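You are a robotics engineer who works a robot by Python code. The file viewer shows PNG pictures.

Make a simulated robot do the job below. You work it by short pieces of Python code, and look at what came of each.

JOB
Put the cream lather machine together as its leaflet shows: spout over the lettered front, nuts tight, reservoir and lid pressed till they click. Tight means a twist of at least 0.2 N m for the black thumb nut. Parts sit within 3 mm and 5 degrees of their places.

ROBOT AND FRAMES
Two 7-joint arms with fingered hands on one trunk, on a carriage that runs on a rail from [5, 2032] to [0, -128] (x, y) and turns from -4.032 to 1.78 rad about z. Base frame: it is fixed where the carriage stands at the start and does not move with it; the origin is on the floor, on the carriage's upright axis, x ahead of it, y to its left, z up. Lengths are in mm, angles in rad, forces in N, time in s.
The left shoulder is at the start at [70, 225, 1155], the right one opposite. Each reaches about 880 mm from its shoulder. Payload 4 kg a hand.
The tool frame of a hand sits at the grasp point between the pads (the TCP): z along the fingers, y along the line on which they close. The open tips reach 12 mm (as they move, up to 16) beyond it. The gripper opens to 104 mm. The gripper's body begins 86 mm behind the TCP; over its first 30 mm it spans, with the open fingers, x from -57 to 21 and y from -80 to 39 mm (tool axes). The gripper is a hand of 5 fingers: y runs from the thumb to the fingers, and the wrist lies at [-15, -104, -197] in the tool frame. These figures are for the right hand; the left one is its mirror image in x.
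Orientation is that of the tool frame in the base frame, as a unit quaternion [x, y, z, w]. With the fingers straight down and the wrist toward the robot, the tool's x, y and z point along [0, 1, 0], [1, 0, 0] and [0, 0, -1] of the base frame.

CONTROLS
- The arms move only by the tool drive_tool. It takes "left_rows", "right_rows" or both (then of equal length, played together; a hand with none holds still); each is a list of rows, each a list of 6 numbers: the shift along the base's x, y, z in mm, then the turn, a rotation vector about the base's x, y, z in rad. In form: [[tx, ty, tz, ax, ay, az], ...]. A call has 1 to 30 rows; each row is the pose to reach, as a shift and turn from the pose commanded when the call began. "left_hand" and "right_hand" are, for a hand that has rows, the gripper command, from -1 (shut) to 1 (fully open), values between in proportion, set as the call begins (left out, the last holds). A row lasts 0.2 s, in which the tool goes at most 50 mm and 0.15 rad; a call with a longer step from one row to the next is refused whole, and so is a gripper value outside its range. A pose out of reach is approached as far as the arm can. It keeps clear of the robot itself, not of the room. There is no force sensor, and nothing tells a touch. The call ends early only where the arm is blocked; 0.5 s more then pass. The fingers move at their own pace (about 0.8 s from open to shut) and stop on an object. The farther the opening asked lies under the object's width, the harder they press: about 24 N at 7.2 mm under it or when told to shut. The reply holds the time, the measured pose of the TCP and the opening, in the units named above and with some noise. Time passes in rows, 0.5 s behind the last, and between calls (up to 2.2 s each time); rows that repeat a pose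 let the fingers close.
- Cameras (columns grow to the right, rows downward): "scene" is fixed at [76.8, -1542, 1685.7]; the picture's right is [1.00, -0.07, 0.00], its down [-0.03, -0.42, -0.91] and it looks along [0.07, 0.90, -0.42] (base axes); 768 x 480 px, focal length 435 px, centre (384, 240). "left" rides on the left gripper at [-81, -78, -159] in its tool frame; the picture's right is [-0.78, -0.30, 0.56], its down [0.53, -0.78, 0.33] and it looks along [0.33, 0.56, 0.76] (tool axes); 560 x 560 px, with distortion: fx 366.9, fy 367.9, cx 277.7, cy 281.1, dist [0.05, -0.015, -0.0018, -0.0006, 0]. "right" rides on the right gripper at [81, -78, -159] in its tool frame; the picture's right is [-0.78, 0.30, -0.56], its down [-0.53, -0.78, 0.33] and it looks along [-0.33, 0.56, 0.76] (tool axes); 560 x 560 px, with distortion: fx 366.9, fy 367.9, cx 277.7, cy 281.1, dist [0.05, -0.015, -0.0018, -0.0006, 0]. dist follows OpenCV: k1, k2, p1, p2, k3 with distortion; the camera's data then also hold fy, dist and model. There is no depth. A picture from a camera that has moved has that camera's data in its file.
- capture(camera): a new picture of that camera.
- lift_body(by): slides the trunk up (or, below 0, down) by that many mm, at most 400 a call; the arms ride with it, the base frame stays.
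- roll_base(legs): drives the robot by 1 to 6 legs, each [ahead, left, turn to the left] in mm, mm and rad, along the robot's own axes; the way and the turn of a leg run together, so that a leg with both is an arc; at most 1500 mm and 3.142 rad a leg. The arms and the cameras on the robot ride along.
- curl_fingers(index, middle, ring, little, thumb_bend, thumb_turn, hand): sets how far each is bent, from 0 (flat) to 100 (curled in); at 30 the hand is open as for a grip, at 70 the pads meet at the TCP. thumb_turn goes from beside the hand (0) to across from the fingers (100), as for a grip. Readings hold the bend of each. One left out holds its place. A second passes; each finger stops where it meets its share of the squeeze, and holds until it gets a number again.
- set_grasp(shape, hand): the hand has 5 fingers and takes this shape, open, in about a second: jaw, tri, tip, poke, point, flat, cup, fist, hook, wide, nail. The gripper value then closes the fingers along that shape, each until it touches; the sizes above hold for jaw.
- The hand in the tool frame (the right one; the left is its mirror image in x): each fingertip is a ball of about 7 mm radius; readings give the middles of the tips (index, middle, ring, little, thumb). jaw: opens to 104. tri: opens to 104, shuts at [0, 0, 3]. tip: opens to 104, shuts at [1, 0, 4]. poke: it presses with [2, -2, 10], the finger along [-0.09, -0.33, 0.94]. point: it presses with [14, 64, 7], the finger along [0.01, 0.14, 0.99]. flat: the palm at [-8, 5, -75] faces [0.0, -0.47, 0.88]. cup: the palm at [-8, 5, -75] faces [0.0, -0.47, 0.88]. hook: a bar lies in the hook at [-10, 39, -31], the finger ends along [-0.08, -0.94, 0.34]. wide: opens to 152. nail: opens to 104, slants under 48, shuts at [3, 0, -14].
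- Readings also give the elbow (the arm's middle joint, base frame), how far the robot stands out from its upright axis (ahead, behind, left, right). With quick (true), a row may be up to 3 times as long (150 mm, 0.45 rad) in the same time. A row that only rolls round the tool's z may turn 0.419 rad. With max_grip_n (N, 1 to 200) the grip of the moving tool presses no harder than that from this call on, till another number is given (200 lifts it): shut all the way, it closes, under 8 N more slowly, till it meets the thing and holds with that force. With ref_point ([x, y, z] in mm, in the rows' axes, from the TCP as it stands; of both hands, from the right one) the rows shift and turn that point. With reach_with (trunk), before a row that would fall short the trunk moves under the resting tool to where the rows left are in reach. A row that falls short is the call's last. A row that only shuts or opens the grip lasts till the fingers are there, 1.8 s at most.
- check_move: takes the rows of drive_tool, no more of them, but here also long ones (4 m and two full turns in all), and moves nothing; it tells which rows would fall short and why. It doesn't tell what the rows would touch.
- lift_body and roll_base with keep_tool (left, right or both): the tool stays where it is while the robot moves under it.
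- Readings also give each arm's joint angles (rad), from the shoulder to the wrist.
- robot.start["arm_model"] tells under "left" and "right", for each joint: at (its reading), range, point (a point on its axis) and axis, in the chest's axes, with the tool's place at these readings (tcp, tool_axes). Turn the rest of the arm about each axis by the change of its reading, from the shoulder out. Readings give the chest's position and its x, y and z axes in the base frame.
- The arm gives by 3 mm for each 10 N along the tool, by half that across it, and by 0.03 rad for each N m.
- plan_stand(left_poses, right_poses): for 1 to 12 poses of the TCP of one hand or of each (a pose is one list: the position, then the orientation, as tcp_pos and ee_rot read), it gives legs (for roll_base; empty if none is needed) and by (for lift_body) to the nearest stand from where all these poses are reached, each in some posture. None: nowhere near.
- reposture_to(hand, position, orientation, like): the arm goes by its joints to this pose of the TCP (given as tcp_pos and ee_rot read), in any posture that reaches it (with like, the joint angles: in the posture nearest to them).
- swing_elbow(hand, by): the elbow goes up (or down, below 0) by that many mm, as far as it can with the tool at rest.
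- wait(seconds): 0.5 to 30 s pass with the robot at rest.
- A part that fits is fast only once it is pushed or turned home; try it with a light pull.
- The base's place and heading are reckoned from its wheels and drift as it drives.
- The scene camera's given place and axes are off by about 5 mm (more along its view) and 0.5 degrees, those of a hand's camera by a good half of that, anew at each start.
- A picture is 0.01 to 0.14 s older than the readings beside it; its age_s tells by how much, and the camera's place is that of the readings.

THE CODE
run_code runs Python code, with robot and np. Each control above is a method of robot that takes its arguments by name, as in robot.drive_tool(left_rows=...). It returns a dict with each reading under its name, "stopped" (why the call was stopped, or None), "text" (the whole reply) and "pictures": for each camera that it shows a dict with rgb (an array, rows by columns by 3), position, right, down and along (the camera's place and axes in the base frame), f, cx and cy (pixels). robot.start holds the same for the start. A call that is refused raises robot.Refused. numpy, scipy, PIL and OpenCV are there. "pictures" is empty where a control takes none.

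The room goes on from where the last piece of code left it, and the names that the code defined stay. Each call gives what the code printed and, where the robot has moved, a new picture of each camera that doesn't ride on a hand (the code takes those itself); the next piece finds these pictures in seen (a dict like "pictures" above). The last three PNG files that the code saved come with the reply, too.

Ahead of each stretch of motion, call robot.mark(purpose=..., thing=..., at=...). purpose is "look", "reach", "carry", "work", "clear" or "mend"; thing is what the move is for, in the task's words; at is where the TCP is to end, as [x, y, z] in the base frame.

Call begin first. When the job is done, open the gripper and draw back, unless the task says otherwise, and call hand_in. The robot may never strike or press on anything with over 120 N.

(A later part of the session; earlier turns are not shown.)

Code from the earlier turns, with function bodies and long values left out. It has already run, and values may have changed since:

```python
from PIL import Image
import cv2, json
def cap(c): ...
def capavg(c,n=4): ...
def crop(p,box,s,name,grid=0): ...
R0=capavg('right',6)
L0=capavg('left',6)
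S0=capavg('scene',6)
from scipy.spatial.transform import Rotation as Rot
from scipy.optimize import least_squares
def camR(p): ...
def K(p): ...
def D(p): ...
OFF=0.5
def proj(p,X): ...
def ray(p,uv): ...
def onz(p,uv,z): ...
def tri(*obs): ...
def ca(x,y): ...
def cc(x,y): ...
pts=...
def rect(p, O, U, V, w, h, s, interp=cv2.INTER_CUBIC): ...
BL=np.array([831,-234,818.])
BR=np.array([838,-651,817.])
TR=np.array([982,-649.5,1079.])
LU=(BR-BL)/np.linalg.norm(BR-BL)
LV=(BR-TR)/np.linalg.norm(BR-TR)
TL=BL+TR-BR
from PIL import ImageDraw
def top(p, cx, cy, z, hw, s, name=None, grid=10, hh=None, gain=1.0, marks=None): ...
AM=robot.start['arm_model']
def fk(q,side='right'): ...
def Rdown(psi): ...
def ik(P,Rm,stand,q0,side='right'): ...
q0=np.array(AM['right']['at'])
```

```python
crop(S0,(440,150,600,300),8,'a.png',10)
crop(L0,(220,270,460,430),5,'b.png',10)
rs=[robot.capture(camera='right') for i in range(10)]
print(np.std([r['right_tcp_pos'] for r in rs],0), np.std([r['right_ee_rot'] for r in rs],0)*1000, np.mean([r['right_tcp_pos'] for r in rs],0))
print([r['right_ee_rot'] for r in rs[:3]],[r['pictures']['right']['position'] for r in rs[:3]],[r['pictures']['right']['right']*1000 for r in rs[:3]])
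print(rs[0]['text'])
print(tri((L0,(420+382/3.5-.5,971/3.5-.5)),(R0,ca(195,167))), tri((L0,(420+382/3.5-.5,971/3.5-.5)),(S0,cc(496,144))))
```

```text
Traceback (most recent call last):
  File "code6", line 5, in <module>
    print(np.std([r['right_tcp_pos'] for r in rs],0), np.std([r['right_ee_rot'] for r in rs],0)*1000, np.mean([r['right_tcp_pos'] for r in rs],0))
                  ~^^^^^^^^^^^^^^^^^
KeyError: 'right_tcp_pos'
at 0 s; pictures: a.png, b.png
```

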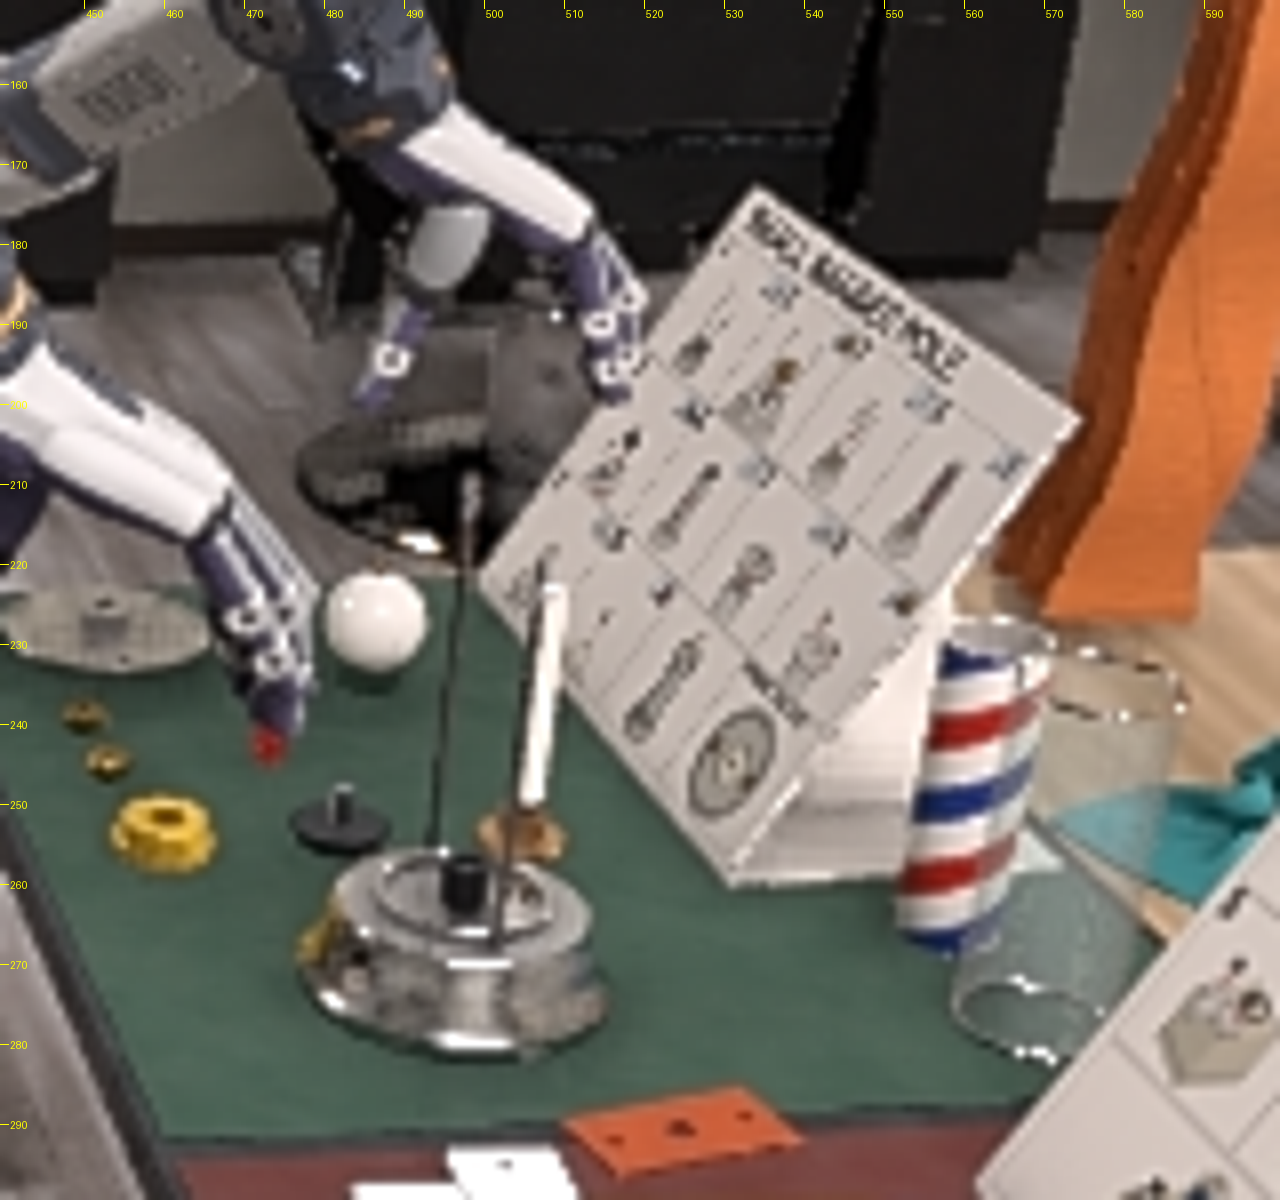

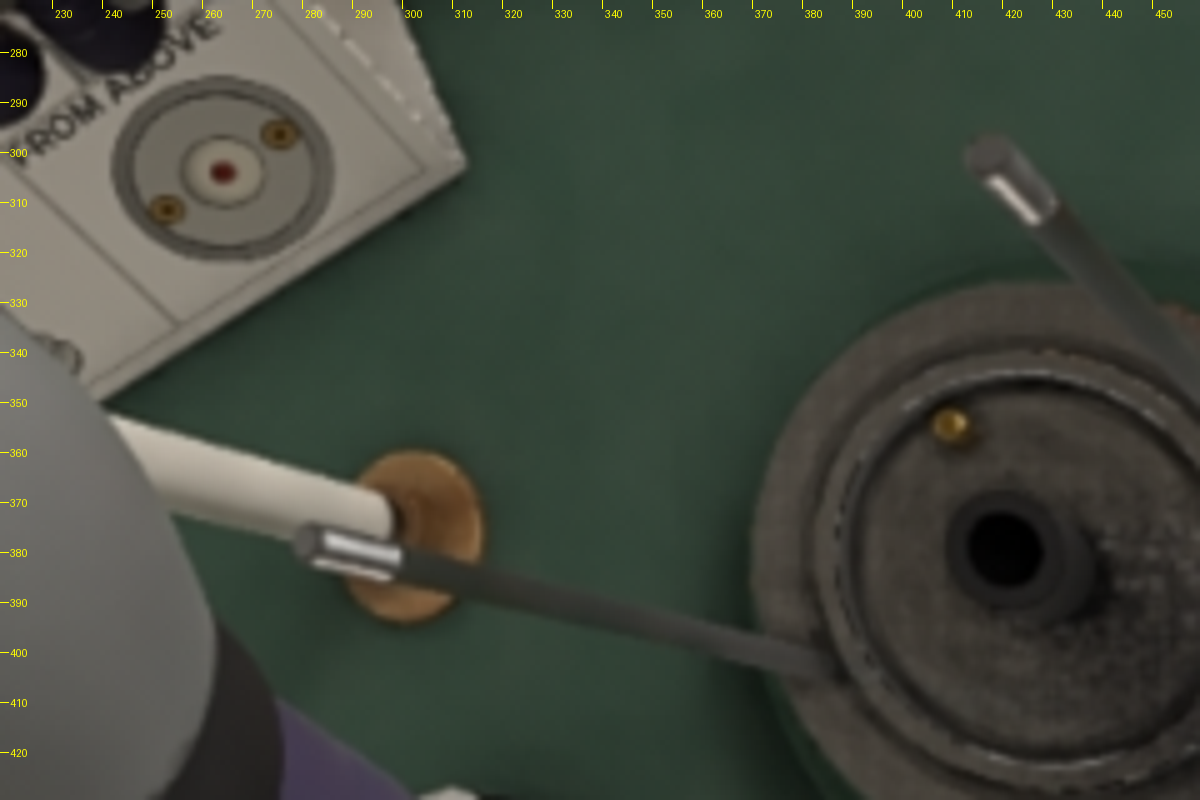

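```python
print(rs[0].keys(), rs[0]['text'])
print([r['pictures']['right']['position'] for r in rs[:5]],[r['pictures']['right']['right']*1000 for r in rs[:5]])
print(tri((L0,(220+990/5-.5,270+155/5-.5)),(S0,(440+545/8-.5,150+550/8-.5))))
print(tri((L0,(220+312/5-.5,270+545/5-.5)),(S0,(440+472/8-.5,150+478/8-.5))))
print(tri((L0,(420+382/3.5-.5,971/3.5-.5)),(R0,ca(195,167))), tri((L0,(420+382/3.5-.5,971/3.5-.5)),(S0,cc(496,144))))
for c in [ca(172,45),ca(305,122),ca(220,293),ca(70,217)]: print(onz(R0,c,819))
```

```text
dict_keys(['stopped', 'text', 'taken', 'pictures']) taken
[array([ 276.9, -360.9, 1335.3]), array([ 276.9, -360.9, 1335.3]), array([ 276.9, -360.9, 1335.3]), array([ 276.9, -360.9, 1335.3]), array([ 276.9, -360.9, 1335.3])] [array([ 295.6, -775.5,  557.9]), array([ 295.6, -775.5,  557.9]), array([ 295.6, -775.5,  557.9]), array([ 295.6, -775.5,  557.9]), array([ 295.6, -775.5,  557.9])]
(array([ 654.57,  -73.75, 1075.44]), array([2.55, 2.55]))
(array([ 653.9 ,   27.02, 1072.96]), array([3.95, 3.95]))
(array([ 724.19, -169.49,  811.37]), array([0.11, 0.11])) (array([ 720.31, -168.04,  815.42]), array([2.44, 2.44]))
[ 760.76 -137.52  819.  ]
[ 771.62 -185.34  819.  ]
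[ 675.24 -207.38  819.  ]
[ 664.06 -159.14  819.  ]
at 0 s; pictures: none, as the robot has not moved
```

```python
robot.mark(purpose='reach',thing='auger',at=[601,-361,884])
h=0.45
r=robot.roll_base(legs=[[0,0,h],[-127*np.sin(h),-127*np.cos(h),0]])
print(r['text'])
LAST=r
R1=capavg('right',4); Image.fromarray(R1['rgb']).resize((1120,1120),Image.BICUBIC).save('a.png')
```

```text
t: 3.2
left_tcp_pos: [586.2, 152.8, 1125.7]
left_ee_rot: [0.531, 0.847, -0.001, 0.001]
left_opening: 103.8
left_shape: jaw
left_bend: [30.0, 30.0, 30.0, 30.0, 30.0, 97.0]
left_fingertips: [[-5.1, 57.8, 3.0], [11.2, 58.8, 4.5], [28.4, 60.0, -0.5], [42.5, 57.4, -19.6], [0.0, -59.2, 1.9]]
left_joint angles: [1.56, 0.124, -1.005, 1.309, 0.808, -1.765, 0.916]
left_elbow: [258.3, 278.2, 1162.1]
right_tcp_pos: [511.4, -368.7, 1175.2]
right_ee_rot: [0.531, 0.848, 0.0, 0.0]
right_opening: 103.6
right_shape: jaw
right_bend: [30.0, 30.0, 30.0, 30.0, 30.0, 97.0]
right_fingertips: [[6.0, 58.1, 3.4], [-10.6, 58.8, 4.2], [-28.0, 58.8, 1.0], [-43.3, 56.6, -18.5], [-0.5, -59.2, 2.3]]
right_joint angles: [0.129, 1.405, 0.836, 2.094, 1.6, -1.913, 0.424]
right_elbow: [324.3, -592.7, 1117.3]
trunk travel left (down, up): [-650.0, 290.0]
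robot x, y, heading: [2.4, -120.9, 0.453]
stands out: [1156.0, 228.0, 2193.0, 629.0]
chest position: [0.1, -125.0, 1155.5]
chest axes: [[0.8998, 0.4363, -0.0005], [-0.4363, 0.8998, -0.0008], [0.0001, 0.001, 1.0]]
at 3 s; pictures: scene, a.png
```

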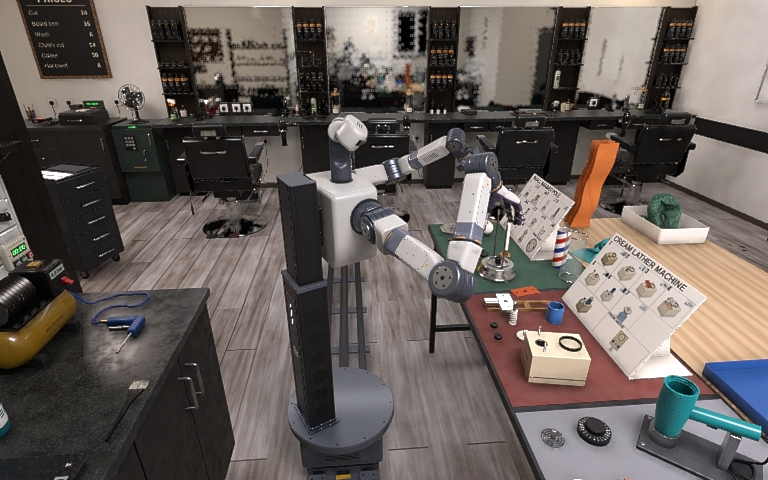

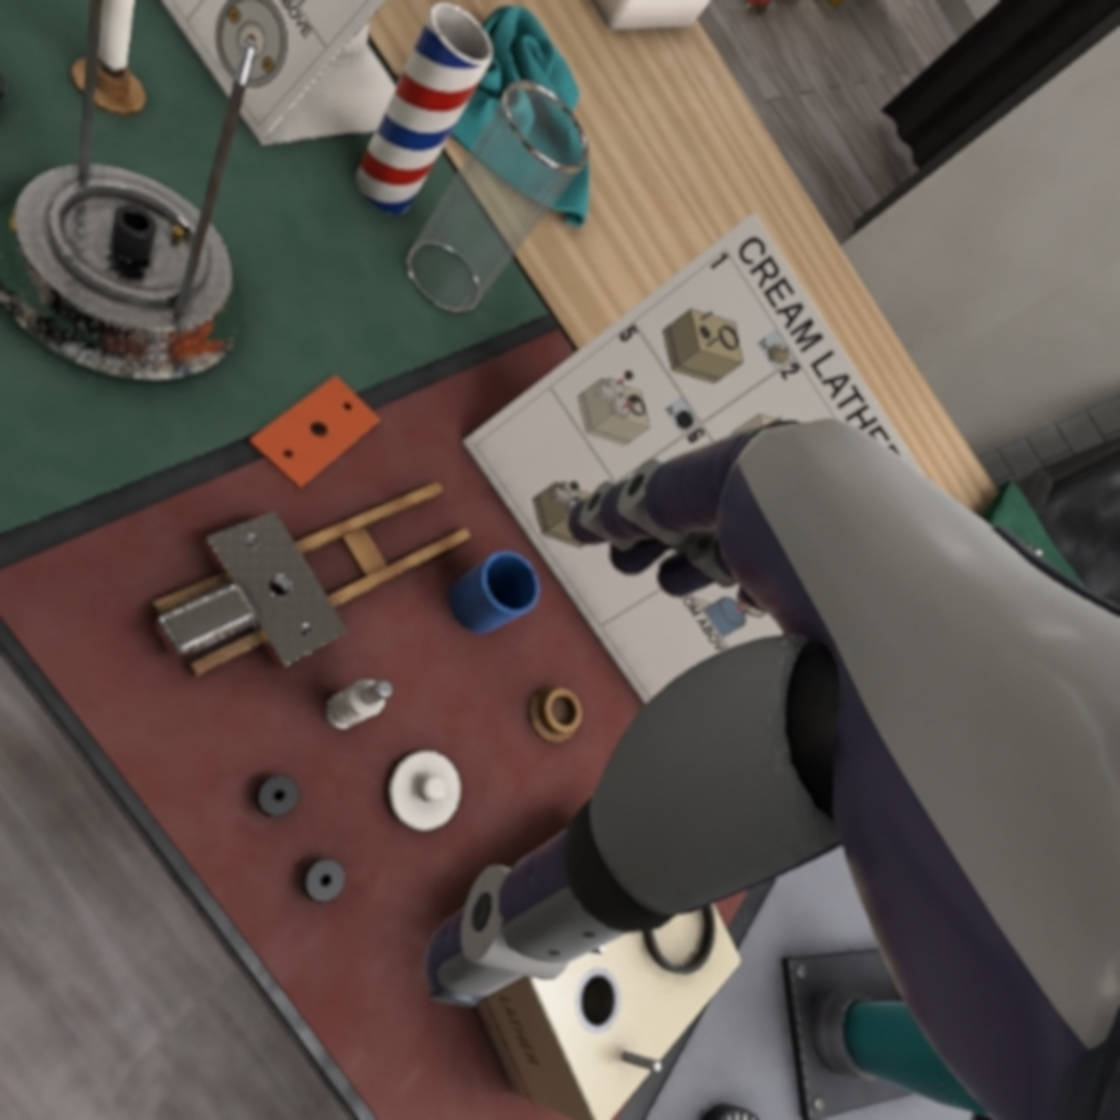

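```python
CMD={'p':np.array([511.4,-368.5,1175.3]),'R':Rdown(np.degrees(0.4515))}
LOG=[]
def yaw(R): return np.degrees(np.arctan2(R[1,1],R[0,1]))
def meas(r): return np.array(r['right_tcp_pos']),Rot.from_quat(r['right_ee_rot']).as_matrix()
def show(r):
    p,R=meas(r); e=Rot.from_matrix(R@CMD['R'].T).as_rotvec()
    print('t',r['t'],'stop',r['stopped'],'tcp',p,'err',p-CMD['p'],'rot err mrad',e*1000,'yaw',round(yaw(R),1),'open',r['right_opening'])
    print('  tips',r['right_fingertips'],'q',r['right_joint angles'],'elbow',r['right_elbow'],'chest z',r['chest position'][2])
def path(wps,v=40,w=0.13,n=None,ease=True):
    # wps: list of (pos,R); smooth curve through them -> list of (pos,R)
    from scipy.interpolate import PchipInterpolator
    P=[CMD['p']]+[np.array(p,float) for p,_ in wps]; Rs=[CMD['R']]+[R for _,R in wps]
    rv=[np.zeros(3)]
    for a,b in zip(Rs[:-1],Rs[1:]): rv.append(rv[-1]+Rot.from_matrix(b@a.T).as_rotvec())
    d=[0]+[max(np.linalg.norm(P[i+1]-P[i])/v,np.linalg.norm(rv[i+1]-rv[i])/w,1e-3) for i in range(len(wps))]
    s=np.cumsum(d); f=PchipInterpolator(s,np.c_[P,rv])
    ss=np.linspace(0,s[-1],400); Y=f(ss)
    dl=np.maximum(np.linalg.norm(np.diff(Y[:,:3],axis=0),axis=1)/v,np.linalg.norm(np.diff(Y[:,3:],axis=0),axis=1)/w); L=np.r_[0,np.cumsum(dl+1e-9)]
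    N=n or max(1,int(np.ceil(L[-1]+(1.5 if ease and L[-1]>1.5 else 0))))
    st=np.ones(N)
    if ease and N>=4: st[0]=.55; st[-1]=.35; st[-2]=.75
    u=np.cumsum(st)/st.sum()*L[-1]; Y=f(np.interp(u,L,ss))
    out=[(y[:3],Rot.from_rotvec(y[3:]).as_matrix()@Rs[0]) for y in Y]; out[-1]=(P[-1],Rs[-1])
    return out
def rows_of(ps): return [[float(x) for x in np.r_[p-CMD['p'],Rot.from_matrix(R@CMD['R'].T).as_rotvec()]] for p,R in ps]
def gval(mm,full=104): return float(np.clip(2*mm/full-1,-1,1))
def run(ps,g=None,**kw):
    global LAST
    a=dict(right_rows=rows_of(ps),**kw)
    if g is not None: a['right_hand']=g
    r=robot.drive_tool(**a); CMD['p'],CMD['R']=np.array(ps[-1][0],float),ps[-1][1]; LAST=r; LOG.append((CMD['p'].copy(),CMD['R'].copy(),r)); show(r)
    if r['stopped'] or 'short' in r['text']: print(r['text'])
    return r
def chk(ps): print(robot.check_move(right_rows=rows_of(ps))['text'])
def hold(n=1): return [(CMD['p'].copy(),CMD['R'].copy())]*n
V={}
def snap(name,n=4,big=True):
    p=capavg('right',n); p['tcp'],p['R']=meas(LAST); p['cmd']=(CMD['p'].copy(),CMD['R'].copy()); p['tips']=np.array(LAST['right_fingertips']); V[name]=p
    if big: Image.fromarray(p['rgb']).resize((1120,1120),Image.BICUBIC).save('a.png')
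    return p
snap('R1',big=False)
def c2(x,y): return (x/2-.5,y/2-.5)
print(tri((R0,ca(562,576)),(R1,c2(384,689))),tri((S0,cc(407,252)),(R1,c2(384,689))))
ps=path([([600,-361,965],Rdown(-8))]); chk(ps)
r=robot.set_grasp(shape='tri',hand='right'); LAST=r; show(r); print(r['right_bend'])
r=run(ps,g=gval(40))
p=snap('aug1')
```

```text
(array([ 604.84, -360.47,  890.85]), array([0.51, 0.51])) (array([ 602.59, -359.68,  891.86]), array([1.51, 1.51]))
every row is in reach
right fingertips at the last pose, as now bent (base frame): [[658.0, -364.0, 961.0], [657.0, -381.0, 960.0], [654.0, -397.0, 964.0], [650.0, -412.0, 983.0], [542.0, -353.0, 962.0]]
t 4.1 stop None tcp [ 510.8 -370.3 1175.3] err [-0.6 -1.8  0. ] rot err mrad [0.  0.  0.4] yaw 25.9 open 102.2
  tips [[7.4, 58.3, 2.7], [-9.1, 58.5, 3.7], [-23.3, -8.0, -53.5], [-37.0, -8.6, -57.1], [-0.5, -59.2, 2.3]] q [0.129, 1.405, 0.836, 2.094, 1.6, -1.913, 0.424] elbow [325.6, -594.7, 1117.2] chest z 1155.0
[31.0, 30.0, 93.0, 93.0, 30.0, 97.0]
t 6.2 stop None tcp [ 599.7 -361.4  964.9] err [-0.3 -0.4 -0.1] rot err mrad [-1.31  1.51 -0.47] yaw -8.0 open 39.8
  tips [[8.5, 26.4, 4.4], [-9.1, 26.9, 4.2], [-24.3, -7.6, -56.0], [-35.7, -8.7, -62.0], [-0.9, -27.6, 2.5]] q [-0.115, 1.168, 0.401, 2.187, 0.822, -1.651, 0.908] elbow [300.8, -577.7, 1029.3] chest z 1155.7
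at 6 s; pictures: scene, a.png
```

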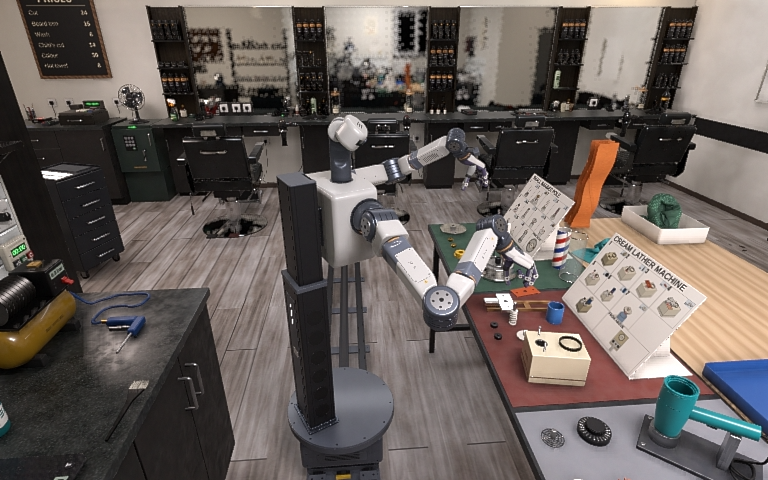

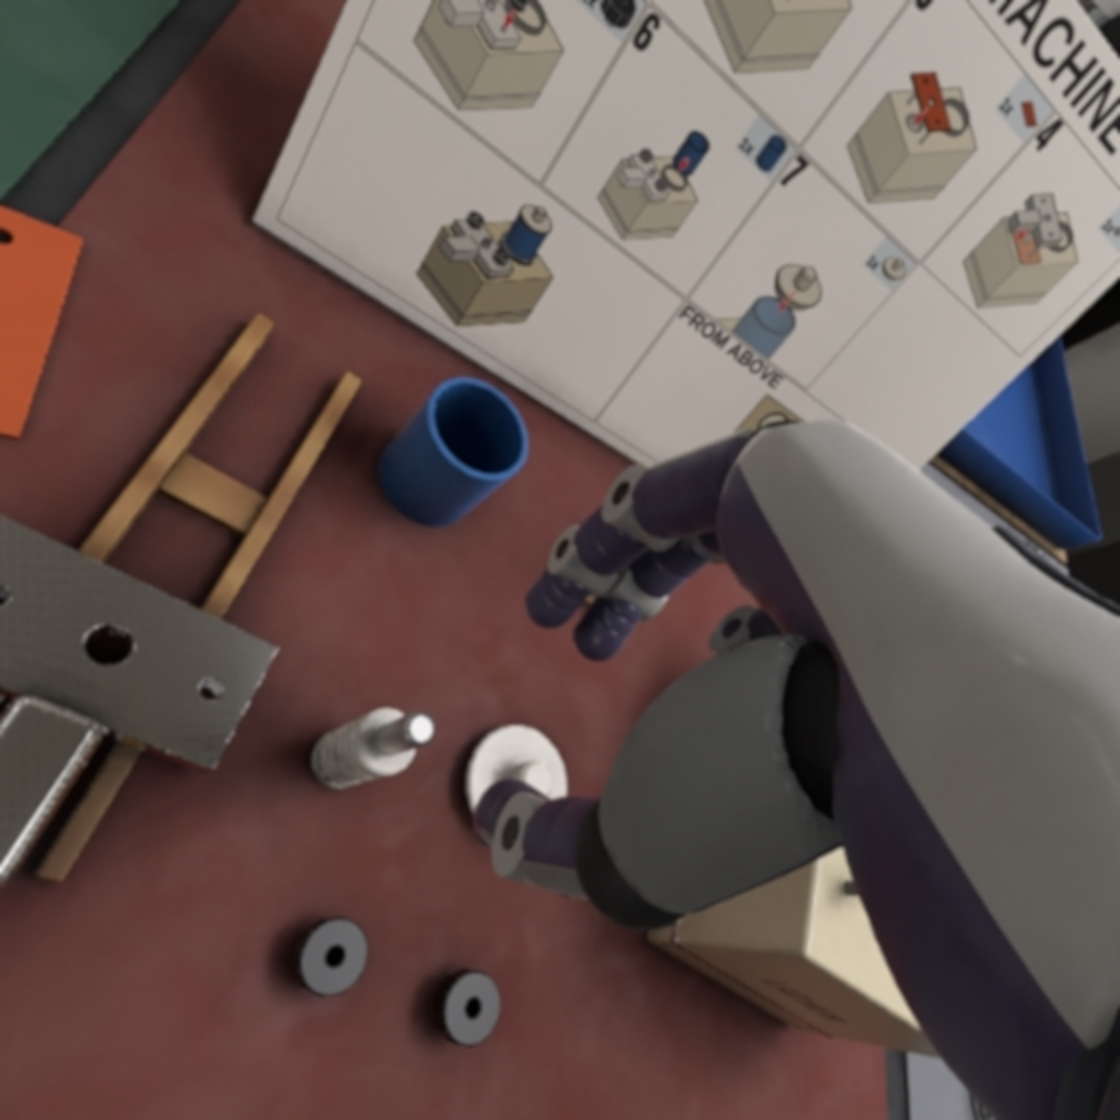

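```python
def montage(items,name,hw=14,s=12,cols=4,gain=1.0):
    # items: (label,pic,(u,v))
    n=len(items); W=(2*hw+1)*s; rows=(n+cols-1)//cols
    M=Image.new('RGB',(W*cols,W*rows)); 
    for i,(lab,p,uv) in enumerate(items):
        A=np.array([[1/s,0,uv[0]-(W/2-.5)/s],[0,1/s,uv[1]-(W/2-.5)/s]])
        a=cv2.warpAffine(p['rgb'],A,(W,W),flags=cv2.INTER_CUBIC|cv2.WARP_INVERSE_MAP)
        im=Image.fromarray(np.clip(a*float(gain),0,255).astype(np.uint8)); d=ImageDraw.Draw(im); c=W/2-.5
        for a0,a1 in((4,14),(-4,-14)): d.line([(c+a0,c),(c+a1,c)],fill=(0,255,0)); d.line([(c,c+a0),(c,c+a1)],fill=(0,255,0))
        d.text((3,3),'%s %.1f %.1f'%(lab,uv[0],uv[1]),fill=(255,255,0)); d.rectangle([0,0,W-1,W-1],outline=(0,0,0))
        M.paste(im,((i%cols)*W,(i//cols)*W))
    M.save(name)
def blob(p,uv,rad,dark=True,ch=None,frac=.5):
    g=p['rgb'].astype(float); g=g.mean(2) if ch is None else g@np.array(ch,float)
    if not dark: g=-g
    uv=np.array(uv,float); S=6
    for it in range(4):
        t=np.arange(-rad*S,rad*S+1)/S; X,Y=np.meshgrid(t,t); rr=np.hypot(X,Y)
        a=cv2.remap(g.astype(np.float32),(X+uv[0]).astype(np.float32),(Y+uv[1]).astype(np.float32),cv2.INTER_CUBIC)
        bg=np.median(a[(rr>rad*.85)&(rr<=rad)]); lo=np.percentile(a[rr<rad*.8],2); th=lo+frac*(bg-lo)
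        m=(a<th)&(rr<=rad); uv=uv+[X[m].mean(),Y[m].mean()]
    return uv
V['R0']=R0; R0['tcp'],R0['R']=meas(robot.start); V['S']=S0
A=V['aug1']
OBS={}
def ob(view,name,uv): OBS[(view,name)]=np.array(uv,float)
ob('R0','nut1',blob(R0,ca(460,822),5)); ob('R0','nut2',blob(R0,ca(598,927),5)); ob('R1','nut1',blob(R1,c2(279,795),5)); ob('R1','nut2',blob(R1,c2(325,880),5))
ob('aug1','nut1',blob(A,c2(335,956),9)); ob('aug1','nut2',blob(A,c2(473,1007),8))
red=[1,0,0]
for n,a,b,rad in [('gc',ca(195,167),c2(319,429),8),('g1',ca(227,107),c2(348,406),5),('g2',ca(162,231),c2(288,453),5)]:
    ob('R0',n,blob(R0,a,rad,ch=red)); ob('R1',n,blob(R1,b,rad,ch=red))
ob('R0','bore',blob(R0,ca(1086,935),13)); ob('R1','bore',blob(R1,c2(598,1000),18))
ob('aug1','augtop',blob(A,c2(420,728),11,dark=False)); ob('R1','augtop',c2(384,689)); ob('R0','augtop',ca(562,576))
ob('aug1','leafBL',c2(252,218)); ob('R1','leafBL',c2(463,440)); ob('R0','leafBL',ca(485,130))
ob('aug1','boxFL',c2(803,953)); ob('R0','boxFL',ca(946,902))
ob('aug1','gBR',c2(84,239)); ob('R1','gBR',c2(381,419)); ob('R0','gBR',ca(306,122))
ob('aug1','spBR',c2(280,650)); ob('R1','spBR',c2(346,634)); ob('R0','spBR',ca(440,530))
montage([(k[0]+' '+k[1],V[k[0]],uv) for k,uv in OBS.items()],'a.png',hw=10,s=11,cols=6,gain=1.3)
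```

```text
at 6 s; pictures: a.png
```

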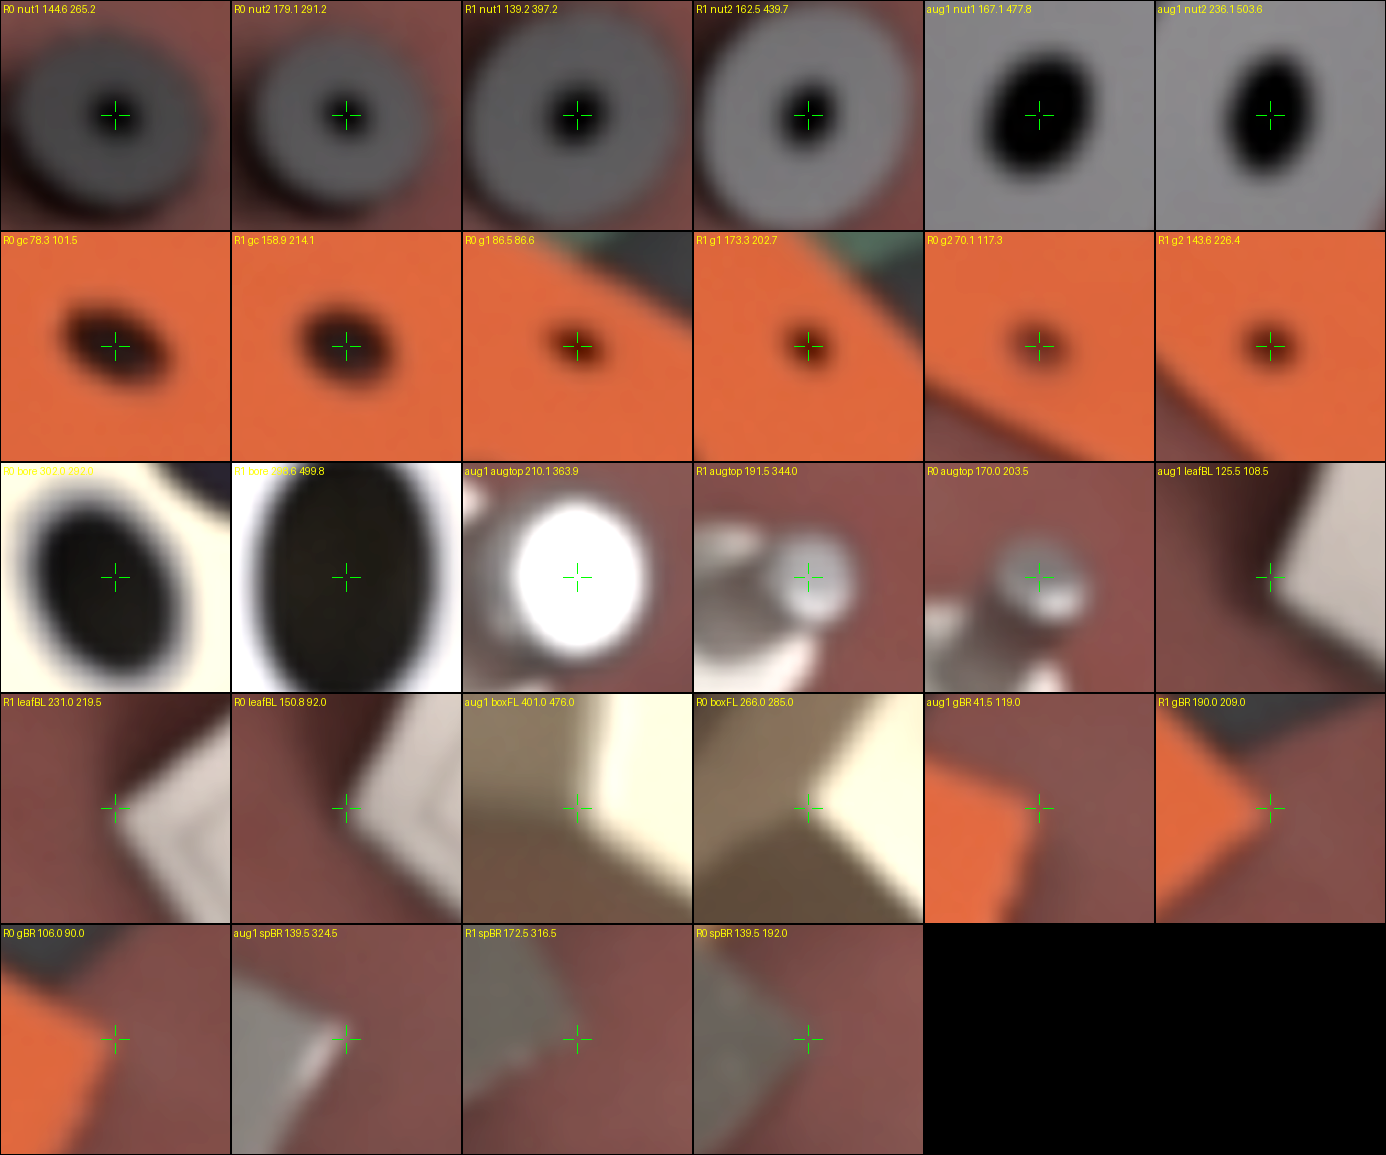

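```python
ob('R0','bore',blob(R0,(301.2,293),11,frac=.3)); ob('aug1','boxFL',(401.6,476)); ob('aug1','leafBL',(125.2,109.3)); ob('R1','leafBL',(231,220.2)); ob('R0','leafBL',(150.8,93))
# nominal mount from the data
Ms=[];ts=[]
for k in ['R0','R1','aug1']:
    p=V[k]; Ms.append(camR(p)@p['R']); ts.append(p['R'].T@(p['position']-p['tcp']))
M0=Rot.from_matrix(np.array(Ms)).mean().as_matrix(); t0=np.mean(ts,0); print(M0,ts)
HE=np.zeros(6); DP={}; PT={}
def pose0(p):
    if 'cmd' in p:
        cp,cR=p['cmd']; w=p.get('w',.4)
        return cp+w*(p['tcp']-cp), Rot.from_rotvec(.5*Rot.from_matrix(p['R']@cR.T).as_rotvec()).as_matrix()@cR
    return p['tcp'],p['R']
def pose(name,dp=None):
    P,R=pose0(V[name]); dp=DP.get(name,np.zeros(6)) if dp is None else dp
    return P+dp[:3],Rot.from_rotvec(dp[3:]*1e-3).as_matrix()@R
def camat(p,P,R,he=None):
    he=HE if he is None else he
    M=Rot.from_rotvec(he[3:]*1e-3).as_matrix()@M0@R.T
    q=dict(p); q['position']=P+R@(t0+he[:3]); q['right'],q['down'],q['along']=M; return q
def C(name,he=None,dp=None):
    p=V[name]
    if name=='S':
        dp=DP.get(name,np.zeros(6)) if dp is None else dp
        q=dict(p); q['position']=p['position']+dp[:3]; q['right'],q['down'],q['along']=camR(p)@Rot.from_rotvec(dp[3:]*1e-3).as_matrix(); return q
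    return camat(p,*pose(name,dp),he)
def CT(name,he=None): return camat(V[name],np.zeros(3),np.eye(3),he)   # camera in the tool frame
TOBS=[]  # (view, tool point, uv, sigma)
SIG={}
def ba(extra=None,verbose=True):
    global HE
    views=sorted({k[0] for k in OBS}); names=sorted({k[1] for k in OBS if sum(1 for j in OBS if j[1]==k[1])>1})
    for n in names:
        if n not in PT: PT[n]=tri(*[(C(k[0]),uv) for k,uv in OBS.items() if k[1]==n])[0]
    x0=np.r_[HE,np.concatenate([DP.get(v,np.zeros(6)) for v in views]),np.concatenate([PT[n] for n in names])]
    byv={v:[k for k in OBS if k[0]==v and k[1] in names] for v in views}
    def un(x): return x[:6],{v:x[6+6*i:12+6*i] for i,v in enumerate(views)},{n:x[6+6*len(views)+3*i:][:3] for i,n in enumerate(names)}
    def f(x):
        he,dp,pt=un(x); o=[he/np.array([3,3,3,5,5,5])]
        for v in views:
            sg={'R0':[2,2,1,2,2,4],'S':[6,8,6,10,10,10]}.get(v,[.5,.5,.5,1.3,1.3,1.3]); o.append(dp[v]/np.array(sg))
            if byv[v]:
                e=proj(C(v,he,dp[v]),[pt[k[1]] for k in byv[v]])-np.array([OBS[k] for k in byv[v]])
                o.append((e/np.array([SIG.get(k,SIG.get(k[1],.3)) for k in byv[v]])[:,None]).ravel())
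        for v,X,uv,s in TOBS: o.append((proj(CT(v,he),X)[0]-uv)/s)
        if extra: o.append(extra(pt))
        return np.concatenate(o)
    s=least_squares(f,x0,loss='soft_l1',f_scale=2); he,dp,pt=un(s.x); HE=he; DP.update(dp); PT.update(pt)
    sd=np.sqrt(np.diag(np.linalg.inv(s.jac.T@s.jac))); _,_,ps=un(sd)
    print('HE',HE,'+-',sd[:6],'cost',round(s.cost,1))
    if verbose:
        for v in views: print(' ',v,dp[v])
        for n in names: print(' ',n,pt[n],'+-',ps[n],'res',[(k[0],round(float(np.linalg.norm(proj(C(k[0]),pt[n])[0]-uv)),1)) for k,uv in OBS.items() if k[1]==n])
for n in ['leafBL','boxFL','gBR','spBR','augtop']: SIG[n]=.6
for n,uv in {'gc':cc(496,144),'g1':cc(568,130),'g2':cc(421,157),'nut1':cc(219,439),'nut2':cc(254,542),'augtop':cc(407,252),'bore':cc(641,612),'boxFL':cc(499,502),'leafBL':cc(827,205),'gBR':cc(637,158),'spBR':cc(408,314)}.items():
    if n!='spBR': ob('S',n,uv); SIG[('S',n)]=.5
ba()
def overlay(name,box,s,fn,curves=(),tool=(),gain=1.0):
    p=V[name]; im=Image.fromarray(np.clip(p['rgb']*float(gain),0,255).astype(np.uint8)).crop(box); im=im.resize((int(im.width*s),int(im.height*s)),Image.BICUBIC); d=ImageDraw.Draw(im)
    for cam,cs,col in ((C(name),curves,(0,255,0)),(CT(name) if tool else None,tool,(0,255,255))):
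        for c in cs:
            uv=(proj(cam,c)+.5-box[:2])*s
            if len(uv)==1: x,y=uv[0]; d.line([(x-5,y),(x+5,y)],fill=col); d.line([(x,y-5),(x,y+5)],fill=col)
            else: d.line([tuple(u) for u in uv],fill=col)
    g=10 if s>=5 else 20
    for x in range((box[0]//g+1)*g,box[2],g): X=(x-box[0]+.5)*s; d.line([(X,0),(X,8)],fill=(255,255,0)); d.text((X+2,8),str(x),fill=(255,255,0))
    for y in range((box[1]//g+1)*g,box[3],g): Y=(y-box[1]+.5)*s; d.line([(0,Y),(8,Y)],fill=(255,255,0)); d.text((10,Y-5),str(y),fill=(255,255,0))
    im.save(fn)
def circ(c,r,n=48,R=np.eye(3)): t=np.linspace(0,2*np.pi,n+1); return np.array(c,float)+(R@np.array([r*np.cos(t),r*np.sin(t),0*t])).T
def ball(c,r=7):
    d=np.array(c)-t0-HE[:3]; d/=np.linalg.norm(d); u=np.cross(d,[0,0,1]); u/=np.linalg.norm(u); return circ(c,r,R=np.array([u,np.cross(d,u),d]).T)
a=PT['augtop']
overlay('aug1',(140,260,340,450),6,'a.png',[circ(a,5),circ([a[0],a[1],a[2]-22],12),circ([a[0],a[1],814],12)],[ball(t) for t in A['tips'][[0,1,4]]],gain=1.4)
```

```text
[[-0.78  0.3  -0.56]
 [-0.53 -0.78  0.33]
 [-0.34  0.56  0.76]] [array([  81.6,  -77.6, -158.8]), array([  82.28,  -77.22, -159.7 ]), array([  81.  ,  -77.21, -160.02])]
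HE [ 0.41  1.89  0.04 -0.65  5.25  0.54] +- [2.07 2.01 2.94 3.37 3.22 3.5 ] cost 7.3
  R0 [-1.13  0.17 -0.65  0.55  0.82  0.4 ]
  R1 [-0.02  0.1   0.1  -0.05  0.24  0.46]
  S [ 1.19 -0.34  0.12 -0.53 -4.    4.87]
  aug1 [ 0.08 -0.11  0.05 -0.11 -0.37 -0.37]
  augtop [ 606.51 -358.1   888.43] +- [1.82 1.74 3.61] res [('aug1', 0.3), ('R1', 0.3), ('R0', 0.6), ('S', 0.3)]
  bore [ 594.84 -591.78  906.93] +- [1.86 1.81 3.43] res [('R0', 0.1), ('R1', 0.1), ('S', 0.1)]
  boxFL [ 572.6  -532.1   904.74] +- [1.73 1.87 3.27] res [('aug1', 0.2), ('R0', 0.4), ('S', 0.3)]
  g1 [ 760.09 -156.78  809.51] +- [3.07 2.64 4.92] res [('R0', 0.0), ('R1', 0.0), ('S', 0.1)]
  g2 [ 689.66 -173.33  809.93] +- [2.61 2.39 4.7 ] res [('R0', 0.0), ('R1', 0.0), ('S', 0.1)]
  gBR [ 781.56 -177.15  807.02] +- [3.22 2.61 5.06] res [('aug1', 0.5), ('R1', 0.5), ('R0', 0.4), ('S', 0.1)]
  gc [ 725.17 -164.64  809.1 ] +- [2.83 2.52 4.82] res [('R0', 0.0), ('R1', 0.0), ('S', 0.0)]
  leafBL [ 841.11 -226.18  810.25] +- [3.32 2.42 4.71] res [('aug1', 0.3), ('R1', 0.3), ('R0', 0.5), ('S', 0.3)]
  nut1 [ 537.04 -376.42  821.81] +- [1.73 1.67 3.49] res [('R0', 0.1), ('R1', 0.1), ('aug1', 0.1), ('S', 0.2)]
  nut2 [ 530.   -438.02  821.65] +- [1.7  1.64 3.4 ] res [('R0', 0.1), ('R1', 0.0), ('aug1', 0.1), ('S', 0.1)]
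  spBR [ 632.21 -313.63  833.77] +- [2.12 1.83 4.52] res [('aug1', 0.5), ('R1', 0.7), ('R0', 1.0)]
at 6 s; pictures: a.png
```

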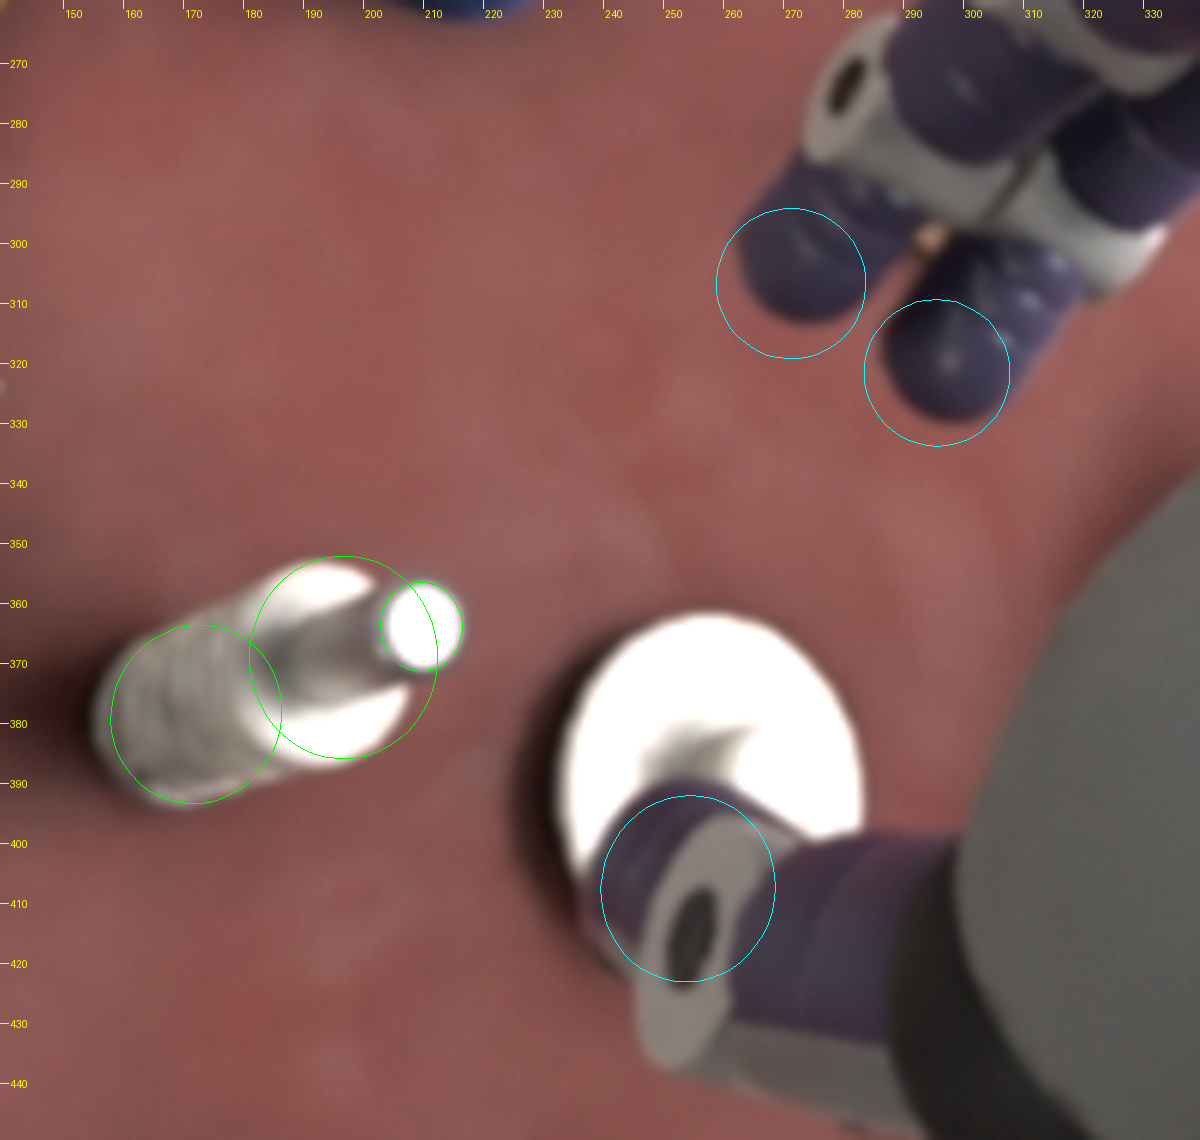

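```python
Rg=Rdown(-8); a=PT['augtop']
P=np.array([a[0],a[1],884.])-Rg@np.array([-0.5,2,0]); print(P)
robot.mark(purpose='reach',thing='auger',at=P.tolist())
r=run(path([([P[0],P[1],915],Rg),(P,Rg)],v=30),g=gval(26))
A2=snap('aug2')
ob('aug2','nut1',blob(A2,proj(C('aug2'),PT['nut1'])[0],11)); ob('aug2','nut2',blob(A2,proj(C('aug2'),PT['nut2'])[0],10))
overlay('aug2',(180,280,340,430),7,'b.png',[circ(a,5),circ([a[0],a[1],a[2]-26],12),circ([a[0],a[1],808],12)],[ball(t) for t in A2['tips'][[0,1,4]]],gain=1.2)
```

```text
[ 604.6  -357.32  884.  ]
t 7.6 stop None tcp [ 604.1 -358.4  883. ] err [-0.5  -1.08 -1.  ] rot err mrad [-1.31  1.51 -0.47] yaw -8.0 open 24.1
  tips [[8.4, 19.9, 4.2], [-9.0, 19.0, 2.9], [-24.9, -6.8, -56.0], [-37.0, -7.5, -62.2], [-0.3, -21.2, 2.6]] q [-0.208, 1.054, 0.288, 2.143, 0.637, -1.487, 0.911] elbow [280.6, -572.6, 989.6] chest z 1155.7
at 8 s; pictures: scene, a.png, b.png
```

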